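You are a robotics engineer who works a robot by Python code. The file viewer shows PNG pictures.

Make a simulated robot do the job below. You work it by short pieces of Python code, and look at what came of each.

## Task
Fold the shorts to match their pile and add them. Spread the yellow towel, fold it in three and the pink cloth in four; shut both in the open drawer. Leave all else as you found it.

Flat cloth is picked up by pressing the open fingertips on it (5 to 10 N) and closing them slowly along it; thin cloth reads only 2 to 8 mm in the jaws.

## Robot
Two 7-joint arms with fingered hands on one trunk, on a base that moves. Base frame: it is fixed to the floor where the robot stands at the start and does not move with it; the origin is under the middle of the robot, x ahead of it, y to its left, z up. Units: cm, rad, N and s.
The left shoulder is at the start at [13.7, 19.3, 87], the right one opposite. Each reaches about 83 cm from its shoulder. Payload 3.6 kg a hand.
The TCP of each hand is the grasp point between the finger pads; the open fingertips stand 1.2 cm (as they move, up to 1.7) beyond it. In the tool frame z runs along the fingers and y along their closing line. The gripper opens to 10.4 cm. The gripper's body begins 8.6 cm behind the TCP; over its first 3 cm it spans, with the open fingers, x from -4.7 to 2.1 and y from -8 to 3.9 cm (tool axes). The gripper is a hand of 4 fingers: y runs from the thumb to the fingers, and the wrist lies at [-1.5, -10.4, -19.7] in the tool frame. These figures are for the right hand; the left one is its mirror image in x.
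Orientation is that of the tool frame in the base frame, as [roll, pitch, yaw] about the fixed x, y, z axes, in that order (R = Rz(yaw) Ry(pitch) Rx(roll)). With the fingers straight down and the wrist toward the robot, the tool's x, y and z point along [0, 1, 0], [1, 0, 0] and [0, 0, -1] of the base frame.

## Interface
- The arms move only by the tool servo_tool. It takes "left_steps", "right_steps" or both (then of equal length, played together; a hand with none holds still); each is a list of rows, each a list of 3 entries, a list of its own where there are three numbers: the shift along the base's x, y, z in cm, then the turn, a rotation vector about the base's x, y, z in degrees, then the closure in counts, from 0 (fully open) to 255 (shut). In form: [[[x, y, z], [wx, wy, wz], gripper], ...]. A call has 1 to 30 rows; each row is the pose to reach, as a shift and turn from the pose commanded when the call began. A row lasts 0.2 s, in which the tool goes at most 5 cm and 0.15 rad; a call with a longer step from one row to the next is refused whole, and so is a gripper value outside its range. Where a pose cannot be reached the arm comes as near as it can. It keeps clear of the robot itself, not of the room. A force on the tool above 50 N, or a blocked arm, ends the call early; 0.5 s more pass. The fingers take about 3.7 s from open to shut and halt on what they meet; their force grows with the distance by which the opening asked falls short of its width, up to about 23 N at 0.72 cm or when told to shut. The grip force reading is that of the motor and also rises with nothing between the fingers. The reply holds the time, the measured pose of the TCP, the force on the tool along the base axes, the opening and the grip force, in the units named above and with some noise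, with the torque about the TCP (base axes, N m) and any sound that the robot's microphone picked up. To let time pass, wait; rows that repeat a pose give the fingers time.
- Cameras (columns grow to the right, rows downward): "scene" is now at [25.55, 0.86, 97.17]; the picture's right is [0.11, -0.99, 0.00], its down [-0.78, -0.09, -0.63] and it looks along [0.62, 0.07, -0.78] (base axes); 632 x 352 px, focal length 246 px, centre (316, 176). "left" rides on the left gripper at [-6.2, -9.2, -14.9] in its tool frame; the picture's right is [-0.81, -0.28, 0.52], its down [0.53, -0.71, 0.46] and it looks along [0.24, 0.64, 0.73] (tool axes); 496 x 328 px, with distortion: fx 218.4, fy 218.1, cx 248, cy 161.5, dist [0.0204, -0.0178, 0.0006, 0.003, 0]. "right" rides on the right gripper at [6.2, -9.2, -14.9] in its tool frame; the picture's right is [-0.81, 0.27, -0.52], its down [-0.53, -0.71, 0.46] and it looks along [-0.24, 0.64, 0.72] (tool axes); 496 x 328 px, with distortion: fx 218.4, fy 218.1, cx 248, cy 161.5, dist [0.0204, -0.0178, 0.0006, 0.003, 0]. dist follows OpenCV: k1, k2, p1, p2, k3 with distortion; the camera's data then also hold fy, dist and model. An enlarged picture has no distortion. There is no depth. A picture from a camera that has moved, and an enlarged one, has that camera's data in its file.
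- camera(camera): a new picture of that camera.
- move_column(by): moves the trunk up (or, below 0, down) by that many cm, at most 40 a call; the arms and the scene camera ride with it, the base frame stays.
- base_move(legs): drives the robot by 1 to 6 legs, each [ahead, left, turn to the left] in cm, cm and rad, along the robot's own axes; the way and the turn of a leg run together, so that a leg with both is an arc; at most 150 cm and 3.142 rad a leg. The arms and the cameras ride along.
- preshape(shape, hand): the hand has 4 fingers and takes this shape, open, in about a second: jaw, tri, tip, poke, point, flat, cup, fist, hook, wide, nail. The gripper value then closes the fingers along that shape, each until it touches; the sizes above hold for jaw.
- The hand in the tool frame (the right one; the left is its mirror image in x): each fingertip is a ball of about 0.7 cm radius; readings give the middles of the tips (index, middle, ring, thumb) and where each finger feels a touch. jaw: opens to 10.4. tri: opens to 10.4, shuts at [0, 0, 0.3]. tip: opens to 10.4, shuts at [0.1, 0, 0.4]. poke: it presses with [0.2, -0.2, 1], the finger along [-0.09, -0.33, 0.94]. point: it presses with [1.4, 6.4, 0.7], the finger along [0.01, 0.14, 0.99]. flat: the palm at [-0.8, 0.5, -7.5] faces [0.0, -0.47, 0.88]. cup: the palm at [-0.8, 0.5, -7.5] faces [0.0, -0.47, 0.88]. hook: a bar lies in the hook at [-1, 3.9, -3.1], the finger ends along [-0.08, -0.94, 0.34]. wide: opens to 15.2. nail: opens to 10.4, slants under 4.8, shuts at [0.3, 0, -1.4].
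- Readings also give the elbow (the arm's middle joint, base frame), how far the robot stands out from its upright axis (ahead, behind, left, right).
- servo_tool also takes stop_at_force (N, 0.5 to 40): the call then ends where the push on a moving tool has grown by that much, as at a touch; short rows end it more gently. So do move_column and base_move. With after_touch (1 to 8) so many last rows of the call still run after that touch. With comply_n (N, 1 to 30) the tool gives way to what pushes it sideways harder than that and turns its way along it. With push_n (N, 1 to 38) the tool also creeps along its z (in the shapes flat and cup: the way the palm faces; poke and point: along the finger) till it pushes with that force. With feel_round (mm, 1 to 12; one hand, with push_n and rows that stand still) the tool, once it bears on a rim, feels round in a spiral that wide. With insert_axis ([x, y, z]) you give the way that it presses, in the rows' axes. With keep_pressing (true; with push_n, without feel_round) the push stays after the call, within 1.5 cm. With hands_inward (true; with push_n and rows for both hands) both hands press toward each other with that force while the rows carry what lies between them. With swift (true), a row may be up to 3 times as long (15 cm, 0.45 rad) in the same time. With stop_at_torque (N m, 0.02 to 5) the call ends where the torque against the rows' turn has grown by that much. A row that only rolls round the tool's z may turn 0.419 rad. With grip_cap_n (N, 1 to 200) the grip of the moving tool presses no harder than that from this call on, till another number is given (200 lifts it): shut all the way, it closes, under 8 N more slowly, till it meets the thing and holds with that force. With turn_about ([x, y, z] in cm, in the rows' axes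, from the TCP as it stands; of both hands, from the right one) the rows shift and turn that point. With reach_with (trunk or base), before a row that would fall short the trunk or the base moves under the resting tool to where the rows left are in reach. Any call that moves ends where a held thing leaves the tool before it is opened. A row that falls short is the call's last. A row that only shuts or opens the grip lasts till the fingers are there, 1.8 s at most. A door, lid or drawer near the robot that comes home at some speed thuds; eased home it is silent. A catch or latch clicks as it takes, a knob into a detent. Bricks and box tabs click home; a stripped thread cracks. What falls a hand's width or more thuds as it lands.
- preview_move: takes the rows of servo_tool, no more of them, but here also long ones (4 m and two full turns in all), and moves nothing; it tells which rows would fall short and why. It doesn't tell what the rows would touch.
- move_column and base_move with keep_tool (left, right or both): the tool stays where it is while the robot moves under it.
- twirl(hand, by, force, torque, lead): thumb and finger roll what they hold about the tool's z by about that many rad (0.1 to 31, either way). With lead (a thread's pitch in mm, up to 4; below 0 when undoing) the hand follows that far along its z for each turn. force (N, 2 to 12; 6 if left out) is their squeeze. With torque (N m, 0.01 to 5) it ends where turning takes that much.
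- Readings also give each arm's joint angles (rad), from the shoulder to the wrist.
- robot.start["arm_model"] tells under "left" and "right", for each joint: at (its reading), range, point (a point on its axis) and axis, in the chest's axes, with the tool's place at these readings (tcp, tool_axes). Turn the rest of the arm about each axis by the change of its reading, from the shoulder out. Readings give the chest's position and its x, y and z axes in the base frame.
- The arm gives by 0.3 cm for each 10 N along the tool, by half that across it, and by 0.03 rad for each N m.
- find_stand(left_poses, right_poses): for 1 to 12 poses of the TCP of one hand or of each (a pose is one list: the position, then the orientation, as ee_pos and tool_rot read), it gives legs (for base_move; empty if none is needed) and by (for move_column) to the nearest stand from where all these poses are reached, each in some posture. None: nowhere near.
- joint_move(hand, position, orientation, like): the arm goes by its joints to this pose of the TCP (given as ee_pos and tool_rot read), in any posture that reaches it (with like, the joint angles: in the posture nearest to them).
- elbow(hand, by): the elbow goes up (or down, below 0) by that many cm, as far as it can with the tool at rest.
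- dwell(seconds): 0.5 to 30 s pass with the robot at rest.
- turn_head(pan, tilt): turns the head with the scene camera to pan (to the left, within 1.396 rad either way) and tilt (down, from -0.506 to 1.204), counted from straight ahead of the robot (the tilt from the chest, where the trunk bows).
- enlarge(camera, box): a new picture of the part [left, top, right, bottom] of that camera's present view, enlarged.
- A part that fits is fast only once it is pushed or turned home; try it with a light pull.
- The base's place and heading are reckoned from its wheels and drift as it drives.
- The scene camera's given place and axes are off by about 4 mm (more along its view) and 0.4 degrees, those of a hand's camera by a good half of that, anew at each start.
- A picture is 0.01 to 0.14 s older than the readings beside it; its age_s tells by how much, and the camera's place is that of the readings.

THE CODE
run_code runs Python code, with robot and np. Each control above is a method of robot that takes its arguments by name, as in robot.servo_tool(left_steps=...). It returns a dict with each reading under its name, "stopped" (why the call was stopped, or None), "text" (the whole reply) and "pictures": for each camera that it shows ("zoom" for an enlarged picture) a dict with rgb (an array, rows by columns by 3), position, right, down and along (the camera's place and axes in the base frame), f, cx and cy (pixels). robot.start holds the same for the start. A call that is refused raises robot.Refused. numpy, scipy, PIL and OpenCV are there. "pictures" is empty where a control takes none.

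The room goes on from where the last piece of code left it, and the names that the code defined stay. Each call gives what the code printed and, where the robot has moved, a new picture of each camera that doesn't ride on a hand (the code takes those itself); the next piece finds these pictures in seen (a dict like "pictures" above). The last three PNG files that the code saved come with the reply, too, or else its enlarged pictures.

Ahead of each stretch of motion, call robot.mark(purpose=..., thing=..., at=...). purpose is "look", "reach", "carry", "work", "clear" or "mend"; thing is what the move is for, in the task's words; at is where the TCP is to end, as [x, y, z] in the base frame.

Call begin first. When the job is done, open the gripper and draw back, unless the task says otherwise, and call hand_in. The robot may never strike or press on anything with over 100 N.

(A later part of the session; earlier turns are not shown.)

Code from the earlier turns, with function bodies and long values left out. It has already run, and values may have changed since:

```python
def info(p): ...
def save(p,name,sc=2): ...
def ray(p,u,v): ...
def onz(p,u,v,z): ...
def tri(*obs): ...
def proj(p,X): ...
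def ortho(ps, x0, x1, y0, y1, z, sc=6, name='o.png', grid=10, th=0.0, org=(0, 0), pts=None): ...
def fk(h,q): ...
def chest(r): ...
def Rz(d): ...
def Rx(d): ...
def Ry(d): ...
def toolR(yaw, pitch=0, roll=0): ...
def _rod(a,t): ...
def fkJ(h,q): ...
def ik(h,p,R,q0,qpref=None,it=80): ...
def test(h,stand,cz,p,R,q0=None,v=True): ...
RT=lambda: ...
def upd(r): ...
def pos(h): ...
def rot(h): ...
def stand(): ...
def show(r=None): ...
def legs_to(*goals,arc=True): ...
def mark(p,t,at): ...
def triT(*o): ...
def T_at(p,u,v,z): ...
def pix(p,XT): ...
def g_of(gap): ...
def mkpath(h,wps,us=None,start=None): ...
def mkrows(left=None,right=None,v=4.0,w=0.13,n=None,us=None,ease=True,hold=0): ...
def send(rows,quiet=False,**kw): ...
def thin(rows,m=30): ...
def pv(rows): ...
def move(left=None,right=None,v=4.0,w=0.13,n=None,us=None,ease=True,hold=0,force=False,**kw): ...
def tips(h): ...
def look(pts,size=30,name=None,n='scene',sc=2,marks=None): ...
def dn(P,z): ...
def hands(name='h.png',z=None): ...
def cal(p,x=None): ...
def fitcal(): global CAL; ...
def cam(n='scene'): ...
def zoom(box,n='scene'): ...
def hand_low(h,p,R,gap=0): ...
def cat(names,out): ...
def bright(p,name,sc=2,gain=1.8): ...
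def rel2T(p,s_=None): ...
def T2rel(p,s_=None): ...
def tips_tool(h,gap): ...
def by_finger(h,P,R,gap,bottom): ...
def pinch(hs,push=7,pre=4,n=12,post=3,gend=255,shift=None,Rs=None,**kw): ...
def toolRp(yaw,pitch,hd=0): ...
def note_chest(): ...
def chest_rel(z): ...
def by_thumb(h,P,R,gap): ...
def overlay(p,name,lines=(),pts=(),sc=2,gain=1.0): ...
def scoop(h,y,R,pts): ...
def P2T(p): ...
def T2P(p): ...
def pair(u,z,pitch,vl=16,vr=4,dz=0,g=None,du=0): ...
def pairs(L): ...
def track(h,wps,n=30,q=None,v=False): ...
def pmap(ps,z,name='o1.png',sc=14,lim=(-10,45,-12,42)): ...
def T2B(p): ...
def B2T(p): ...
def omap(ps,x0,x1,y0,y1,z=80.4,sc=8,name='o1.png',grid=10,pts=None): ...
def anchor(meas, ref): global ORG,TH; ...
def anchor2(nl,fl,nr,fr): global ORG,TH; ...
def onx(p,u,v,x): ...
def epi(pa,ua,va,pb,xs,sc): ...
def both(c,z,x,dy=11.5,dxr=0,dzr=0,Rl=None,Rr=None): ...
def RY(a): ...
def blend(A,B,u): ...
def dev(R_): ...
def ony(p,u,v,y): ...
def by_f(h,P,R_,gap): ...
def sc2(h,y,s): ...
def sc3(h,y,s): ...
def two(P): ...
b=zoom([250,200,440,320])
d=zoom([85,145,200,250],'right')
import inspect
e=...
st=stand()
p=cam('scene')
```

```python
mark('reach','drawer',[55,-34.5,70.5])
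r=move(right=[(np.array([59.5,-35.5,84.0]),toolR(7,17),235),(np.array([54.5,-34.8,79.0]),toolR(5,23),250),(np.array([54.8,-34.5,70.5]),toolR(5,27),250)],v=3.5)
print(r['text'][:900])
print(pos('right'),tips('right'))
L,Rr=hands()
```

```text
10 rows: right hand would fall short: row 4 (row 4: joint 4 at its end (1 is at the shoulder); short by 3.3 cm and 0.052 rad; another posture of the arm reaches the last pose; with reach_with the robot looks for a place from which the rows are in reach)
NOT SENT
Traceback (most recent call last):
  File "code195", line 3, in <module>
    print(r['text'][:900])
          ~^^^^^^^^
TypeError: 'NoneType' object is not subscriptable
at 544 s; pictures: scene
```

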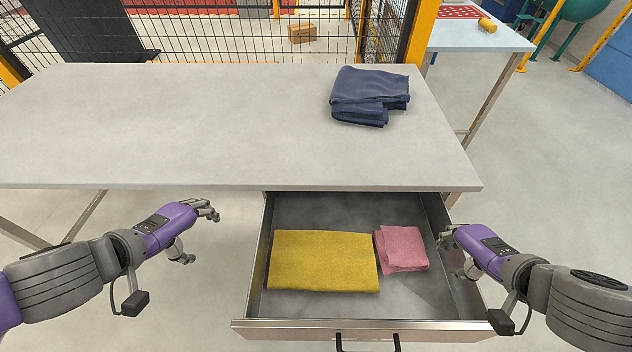

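```python
for wps in ([(np.array([61,-36,82.0]),toolR(7,30),235),(np.array([55,-35.5,79.5]),toolR(5,38),250),(np.array([55,-34.5,70.5]),toolR(5,36),250)],
            [(np.array([61,-37,82.0]),toolR(7,35),235),(np.array([55,-36.5,79.5]),toolR(5,42),250),(np.array([55,-35,70.5]),toolR(5,40),250)]):
    rows=mkrows(right=wps,v=3.5)
    print(pv(rows))
    for w in wps:
        _=test('right',stand(),123.1,w[0],w[1]); print(hand_low('right',w[0],w[1],0))
```

```text
10 rows: every row is in reach
True
right [ 61. -36.  82.] err 0.1 q [-0.65  0.36  0.16  2.3   0.15 -0.09  0.19] marg 0.22 j4 elb [-18. -31. 105.] wr [  8. -28.  94.]
[80.7 81.3 81.6 88.9 87.3 85.4 85.4 91.4 91.4 83. ]
right [ 55. -36.  80.] err 0.1 q [-0.77  0.26  0.1   2.1   0.2   0.37  0.04] marg 0.38 j1 elb [-21. -28. 108.] wr [  1. -27.  89.]
[78.1 78.9 79.2 83.6 82.6 81.4 81.4 88.7 88.7 79.7]
right [ 55. -34.  70.] err 0.1 q [-0.56  0.27 -0.03  1.76  0.26  0.48 -0.05] marg 0.59 j1 elb [-17. -28. 103.] wr [  1. -26.  80.]
[69.1 69.9 70.2 75.3 74.1 72.8 72.8 79.7 79.7 70.9]
11 rows: every row is in reach
True
right [ 61. -37.  82.] err 0.1 q [-0.66  0.36  0.17  2.23  0.18  0.07  0.16] marg 0.29 j4 elb [-18. -31. 106.] wr [  7. -29.  92.]
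[80.7 81.4 81.7 87.2 85.9 84.5 84.5 91.3 91.3 82.5]
right [ 55. -36.  80.] err 0.1 q [-0.75  0.29  0.1   2.03  0.22  0.49  0.04] marg 0.40 j1 elb [-21. -28. 108.] wr [ -0. -28.  87.]
[78.1 79.  79.3 82.2 81.4 80.5 80.5 88.5 88.5 79.2]
right [ 55. -35.  70.] err 0.1 q [-0.53  0.3  -0.06  1.68  0.29  0.61 -0.06] marg 0.62 j1 elb [-17. -28. 102.] wr [  0. -27.  79.]
[69.1 69.9 70.2 73.9 73.  71.9 71.9 79.6 79.6 70.5]
at 544 s; pictures: scene
```

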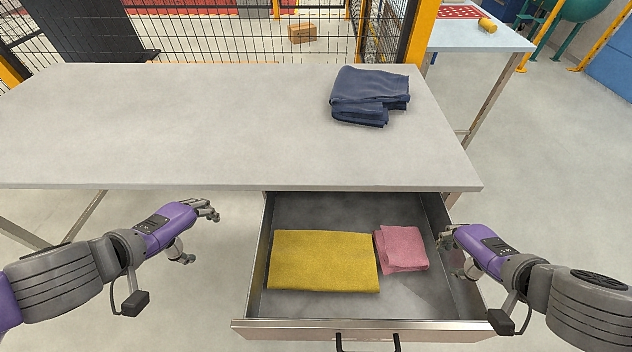

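```python
mark('reach','drawer',[55.3,-34.5,70.5])
r=move(right=[(np.array([61,-36,82.8]),toolR(7,31),240),(np.array([55,-35.5,79.8]),toolR(5,38),250),(np.array([55.3,-34.5,70.5]),toolR(5,37),250)],v=3.5)
print(r['text'][:1200])
print(pos('right'),tips('right'))
L,Rr=hands()
```

```text
10 rows: every row is in reach
stopped: None | t 546.1
left T [73. 12. 88.] F [-0.2  0.2  0.1] gap 6.79 grip 0.0 elb [ 40.  38. 114.] q [ 0.16  1.36 -0.4   2.34  0.17 -0.59  1.02]
right T [ 55.2 -34.5  70.5] F [ 0.2  0.7 -0.3] gap 0.24 grip 0.1 elb [ 29. -54. 103.] q [-0.2   0.88 -0.9   1.73 -1.78 -1.08  2.4 ]
stand [ 34.  -11.7   0.6] chest z 123.09
  > right joints allow a turn about the tool's z of: [3.142, -3.316]
time: 546.1
left_ee_pos: [66.45, 30.67, 88.03]
left_tool_rot: [2.88, 0.0, 1.583]
left_wrist_force: [-0.3, 0.1, 0.1]
left_torque: [0.0, -0.03, 0.0]
left_finger_gap: 6.79
left_grip_force: 0.0
left_shape: jaw
left_fingertips: [[-0.61, 4.23, 0.37], [1.07, 4.22, 0.37], [2.86, 4.21, 0.04], [0.11, -4.23, 0.26]]
left_joint angles: [0.161, 1.358, -0.403, 2.339, 0.169, -0.592, 1.025]
left_elbow: [26.4, 43.1, 114.2]
right_ee_pos: [66.22, -19.15, 70.47]
right_tool_rot: [2.487, 0.001, 2.02]
right_wrist_force: [0.0, 0.7, -0.3]
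right_torque: [-0.02, -0.02, -0.07]
right_finger_gap: 0.24
right_grip_force: 0.1
right_shape: jaw
right_fingertips: [[0.6, 0.89, 0.45], [-1.1, 0.94, 0.31], [-2.72, 0.9, 0.12], [0.02, -0.96, 0.3]]
right_joint angles: [-0.195, 0.876, -0.895, 1.731, -1.784, -1.077, 2.395]
right_elbow: [48.8, -46.1, 103.3]
right joints allow a turn about the tool's z of: [3.142, -3.316]
trunk travel left (down, up): [-45.2, 8.4]
robot x, y, heading: [38.33, -5.29, 0.372]
stands out: [46.0, 26.0, 57.0, 50.0]
chest position: [41.91, -3.99, 123.09]
chest axes: [[0.8583, 0.3338, -0.3897], [-0.3625, 0.932, 0.0], [0.3632, 0.1413, 0.9209]]
head pan, tilt: [0.0, 0.848]
[ 55.20749541 -34.50894284  70.47      ] [[ 56.13070541 -33.82460092  70.65428088]
 [ 56.23534764 -35.52184658  70.79748405]
 [ 56.23148908 -37.14840829  70.92547679]
 [ 54.62914885 -34.5409375   69.64750891]]
at 546 s; pictures: scene, h.png
```

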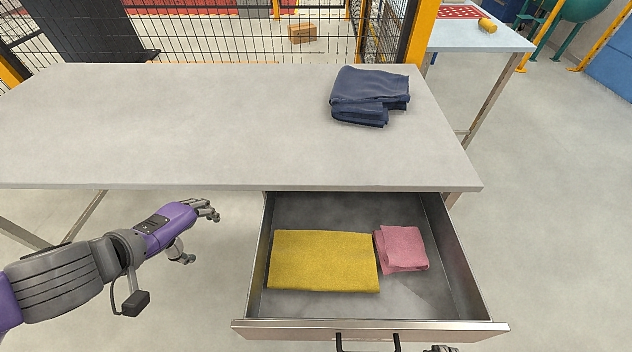

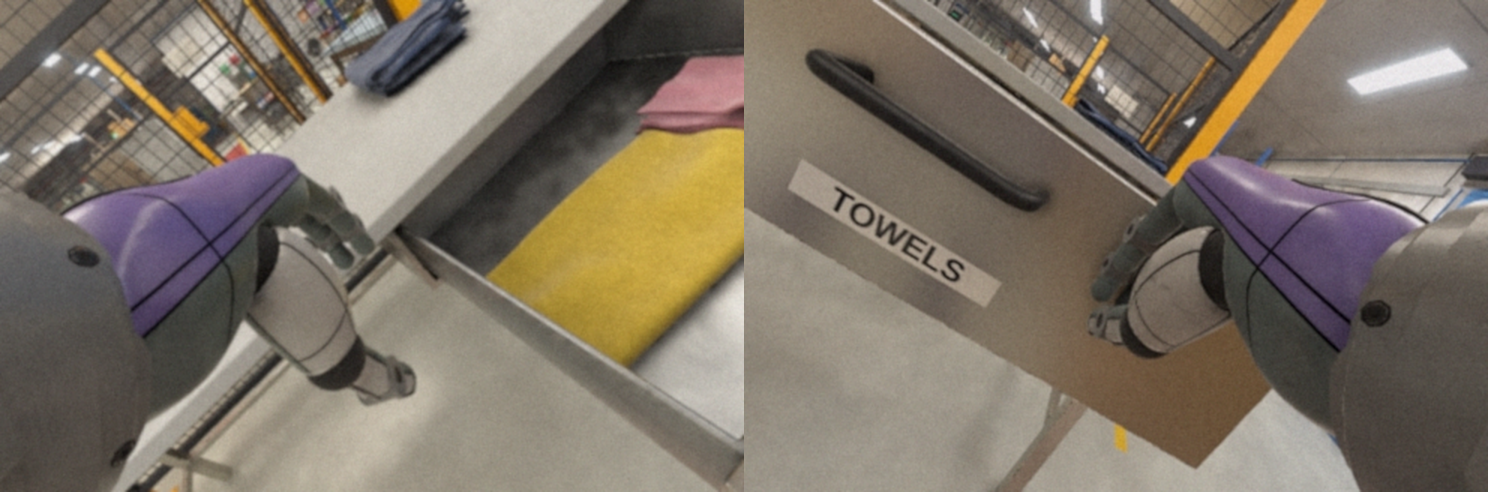

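```python
mark('work','drawer',[87,-34.5,70.0])
r=move(right=[(np.array([87,-34.5,70.0]),toolR(5,42),250)],n=24)
print(r['text'][:700] if r else None)
print(pos('right'),tips('right'))
L,Rr=hands()
```

```text
24 rows: every row is in reach
stopped: None | t 551.3
left T [73. 12. 88.] F [-0.3  0.4  0.1] gap 6.79 grip 0.1 elb [ 40.  38. 114.] q [ 0.16  1.36 -0.4   2.34  0.17 -0.59  1.02]
right T [ 86.7 -34.4  70. ] F [-9.2  0.2  0.9] gap 0.32 grip 0.1 elb [ 45. -47.  96.] q [ 0.53  0.61 -0.82  1.25 -1.66 -0.55  2.45]
stand [ 34.  -11.7   0.6] chest z 123.09
  > right_touch: [-, [-1.19, 2.82, -0.07], -, -]
  > right joints allow a turn about the tool's z of: [5.411, -2.094]
time: 551.3
left_ee_pos: [66.4, 30.65, 88.04]
left_tool_rot: [2.88, 0.0, 1.583]
left_wrist_force: [-0.4, 0.3, 0.1]
left_torque: [-0.02, -0.04, -0.02]
left_finger_gap: 6.79
left_grip_force: 0.1
left_shape: jaw
left_fingertips: [[-0.61, 4.23, 0.37], [1.07, 4.22, 0.37], [2.86, 4.21, 0.04], [0.11, -4.23, 0.26]]
left_joint angles: [0.161, 1.358, -0.403, 2.339, 0.169, -0.592, 1.025]
left_elbow: [26.4, 43.1, 114.2]
right_ee_pos: [95.63, -7.97, 70.0]
right_tool_rot: [2.412, 0.001, 2.015]
right_wrist_force: [-8.7, -3.1, 0.9]
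right_torque: [0.07, -0.27, -0.15]
right_finger_gap: 0.32
right_grip_force: 0.1
right_shape: jaw
right_fingertips: [[0.6, 0.89, 0.45], [-1.1, 0.94, 0.31], [-2.76, 0.98, 0.01], [0
[ 86.6707211  -34.43194092  70.        ] [[ 87.58078481 -33.75353409  70.25719295]
 [ 87.66650156 -35.45215791  70.39658362]
 [ 87.63516901 -37.12031146  70.64853993]
 [ 86.20157054 -34.41180233  69.1407025 ]]
at 551 s; pictures: scene, h.png
```

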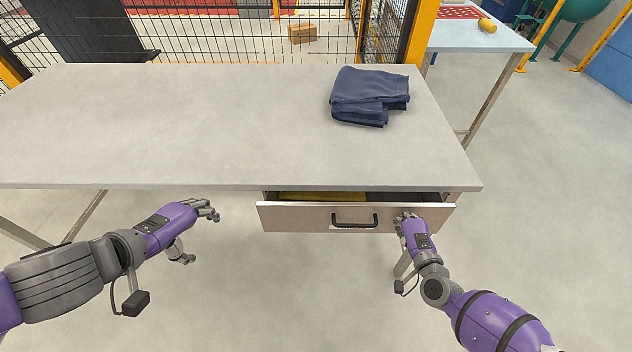

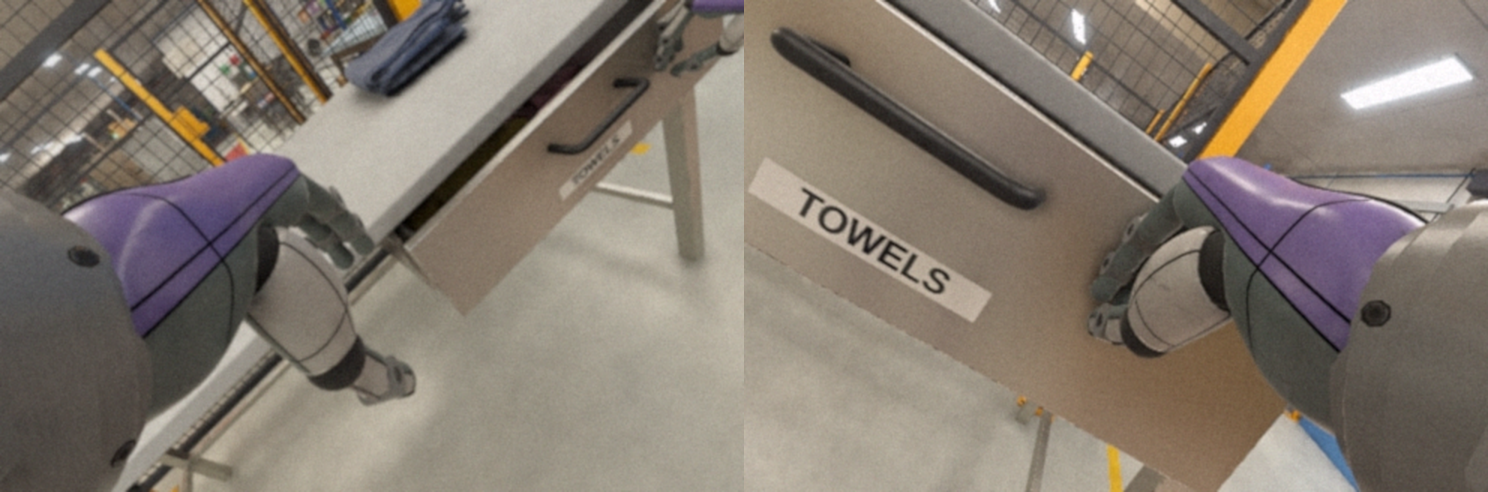

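```python
mark('work','drawer',[91.5,-34.5,70.0])
r=move(right=[(np.array([95,-34.5,70.0]),toolR(5,43),250)],n=18,ease=False,stop_at_force=9)
print([l for l in r['text'].split('\n') if 'sound' in l or 'stop' in l or 'heard' in l or 'touch' in l] if r else None)
print(pos('right'),tips('right'))
L,Rr=hands()
```

```text
18 rows: every row is in reach
stopped: stopped in row 15 (right hand): the force on the tool changed by as much as was asked; the commanded pose now lies on the row's line, as far along as the tool got | t 554.8
left T [73. 12. 88.] F [-0.2  0.3  0.1] gap 6.79 grip 0.1 elb [ 40.  38. 114.] q [ 0.16  1.36 -0.4   2.34  0.17 -0.59  1.02]
right T [ 92.5 -34.4  69.9] F [-8.7  1.1 -0.9] gap 0.28 grip 0.0 elb [ 51. -44.  96.] q [ 0.73  0.52 -0.91  0.99 -1.78 -0.55  2.65]
stand [ 34.  -11.7   0.6] chest z 123.08
  > right_touch: [-, [-1.17, 2.93, 0.04], -, -]
  > right joints allow a turn about the tool's z of: [5.061, -2.094]
  > heard: thud
  > stopped in row 15 (right hand): the force on the tool changed by as much as was asked; the commanded pose now lies on the row's line, as far along as the tool got
['right_touch: [-, [-1.17, 2.93, 0.04], -, -]', 'heard: thud', "stopped in row 15 (right hand): the force on the tool changed by as much as was asked; the commanded pose now lies on the row's line, as far along as the tool got"]
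[ 92.47727641 -34.36778933  69.92      ] [[ 93.37838448 -33.68543335  70.19747895]
 [ 93.46771856 -35.38355685  70.34064319]
 [ 93.43730411 -37.05157624  70.59359829]
 [ 92.02808578 -34.35040237  69.05004283]]
at 555 s; pictures: scene, h.png
```

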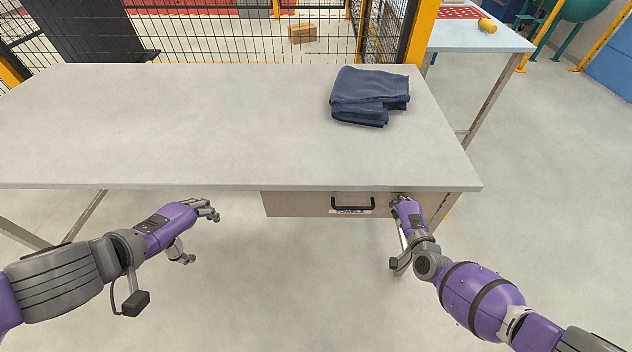

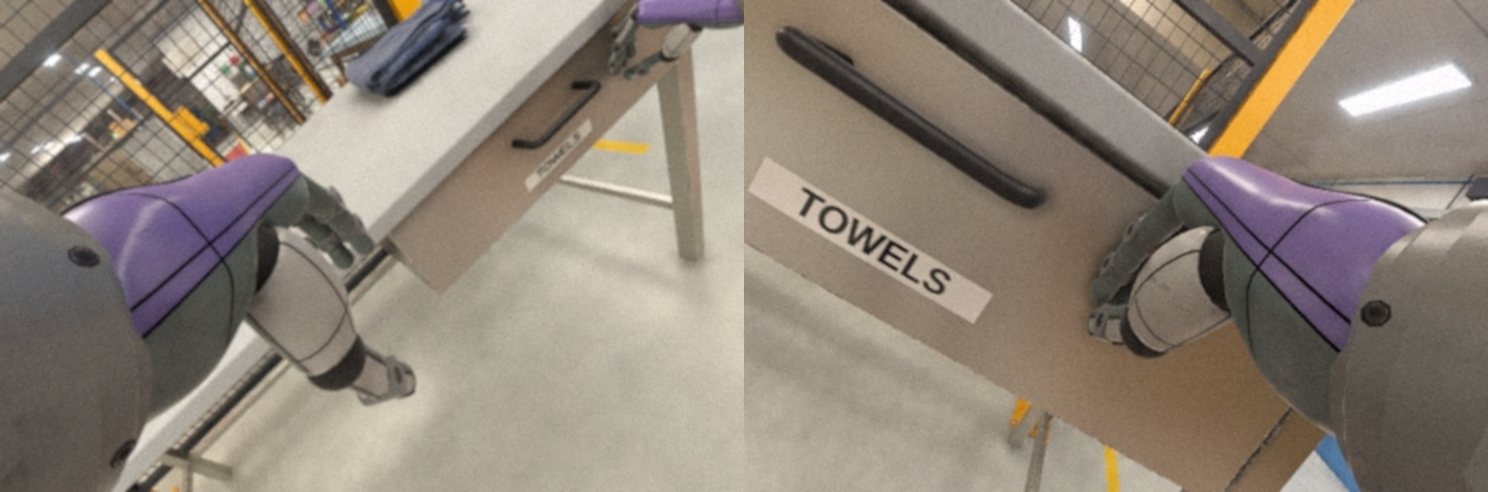

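```python
mark('clear','drawer',[68,-35,78])
r=move(right=[(np.array([85,-34.5,70.5]),toolR(5,42),225),(np.array([68,-35,78]),toolR(5,32),0)],
       left=[(np.array([72,12.3,87.7]),toolR(-20,17),60),(np.array([68,13,86]),toolR(-15,25),0)],n=16,hold=2)
print([l for l in r['text'].split('\n') if 'heard' in l or 'stop' in l or 'touch' in l or 'gap' in l] if r else None)
L,Rr=hands()
z=zoom([230,40,500,250],'z.png')
```

```text
18 rows: every row is in reach
stopped: None | t 558.5
left T [68.1 13.  86. ] F [-0.1  0.3  0.1] gap 9.9 grip 0.0 elb [ 30.  35. 111.] q [-0.47  1.11  0.    2.37 -0.47 -0.46  1.33]
right T [ 68.3 -35.2  78.1] F [ 0.5 -0.3 -0.4] gap 9.62 grip 0.0 elb [ 34. -57. 106.] q [-0.07  1.04 -0.66  2.1  -1.15 -0.78  1.93]
stand [ 34.  -11.7   0.6] chest z 123.09
  > left_mean force: [-0.38, 0.23, 0.18]
  > right_mean force: [0.29, -0.08, -0.07]
  > left joints allow a turn about the tool's z of: [4.887, -1.92]
  > right joints allow a turn about the tool's z of: [2.443, -1.222]
['left_finger_gap: 9.9', 'right_finger_gap: 9.62']
Traceback (most recent call last):
  File "code200", line 6, in <module>
    z=zoom([230,40,500,250],'z.png')
  File "code17", line 25, in zoom
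    p=robot.enlarge(camera=n,box=[int(round(b)) for b in box])['pictures']['zoom']
      ~~~~~~~~~~~~~^^^^^^^^^^^^^^^^^^^^^^^^^^^^^^^^^^^^^^^^^^^
Refused: no such camera
at 561 s; pictures: scene, h.png
```

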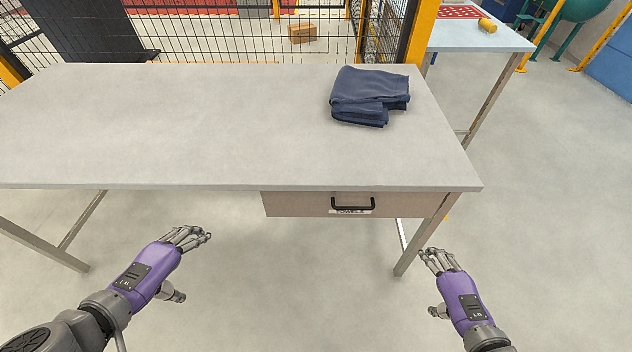

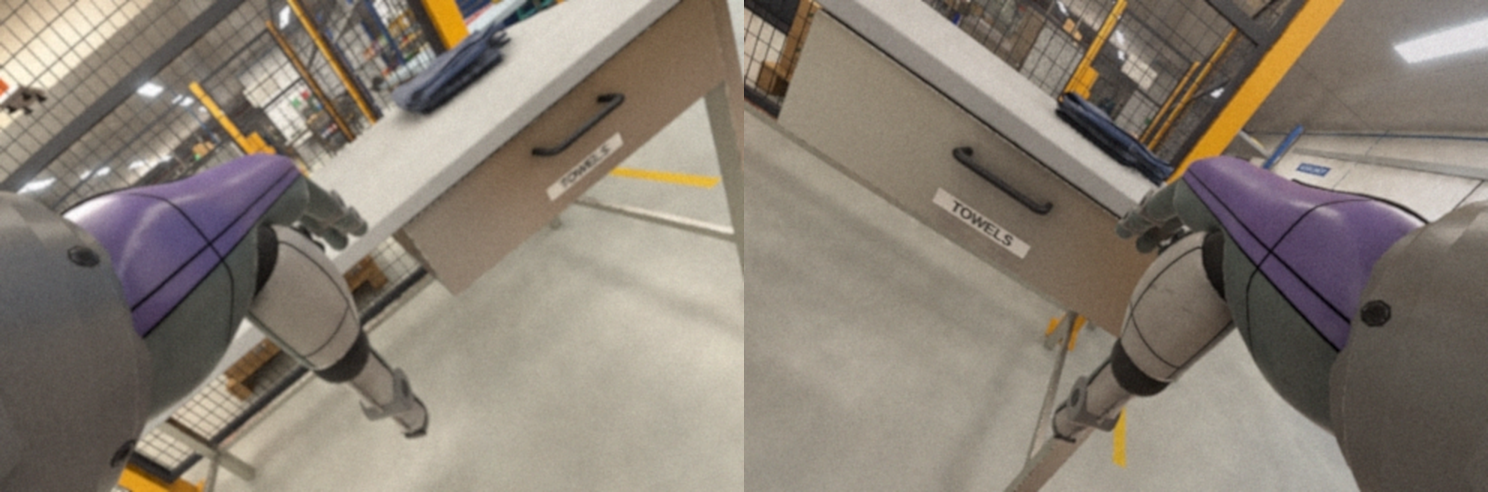

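```python
z=zoom([245,50,495,235],'scene'); save(z,'z.png',1)
z2=zoom([220,40,496,230],'left'); save(z2,'z2.png',1)
```

```text
at 563 s; pictures: z.png, z2.png
```

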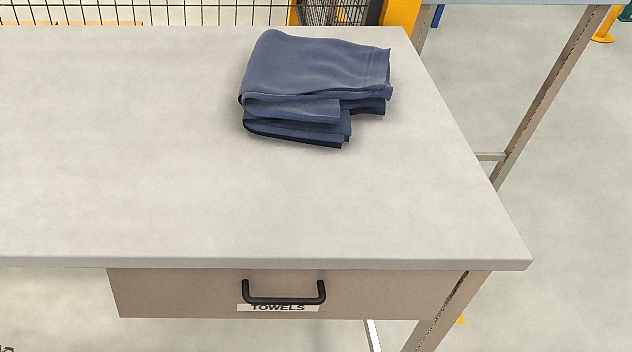

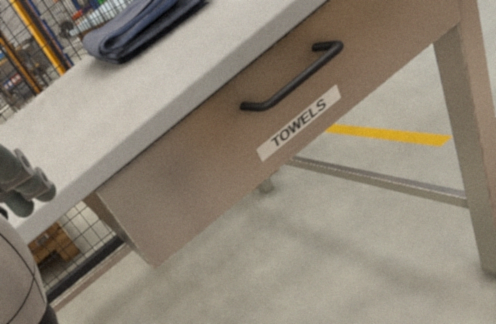

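Request:
hand_in()

```text
Handed in.
```

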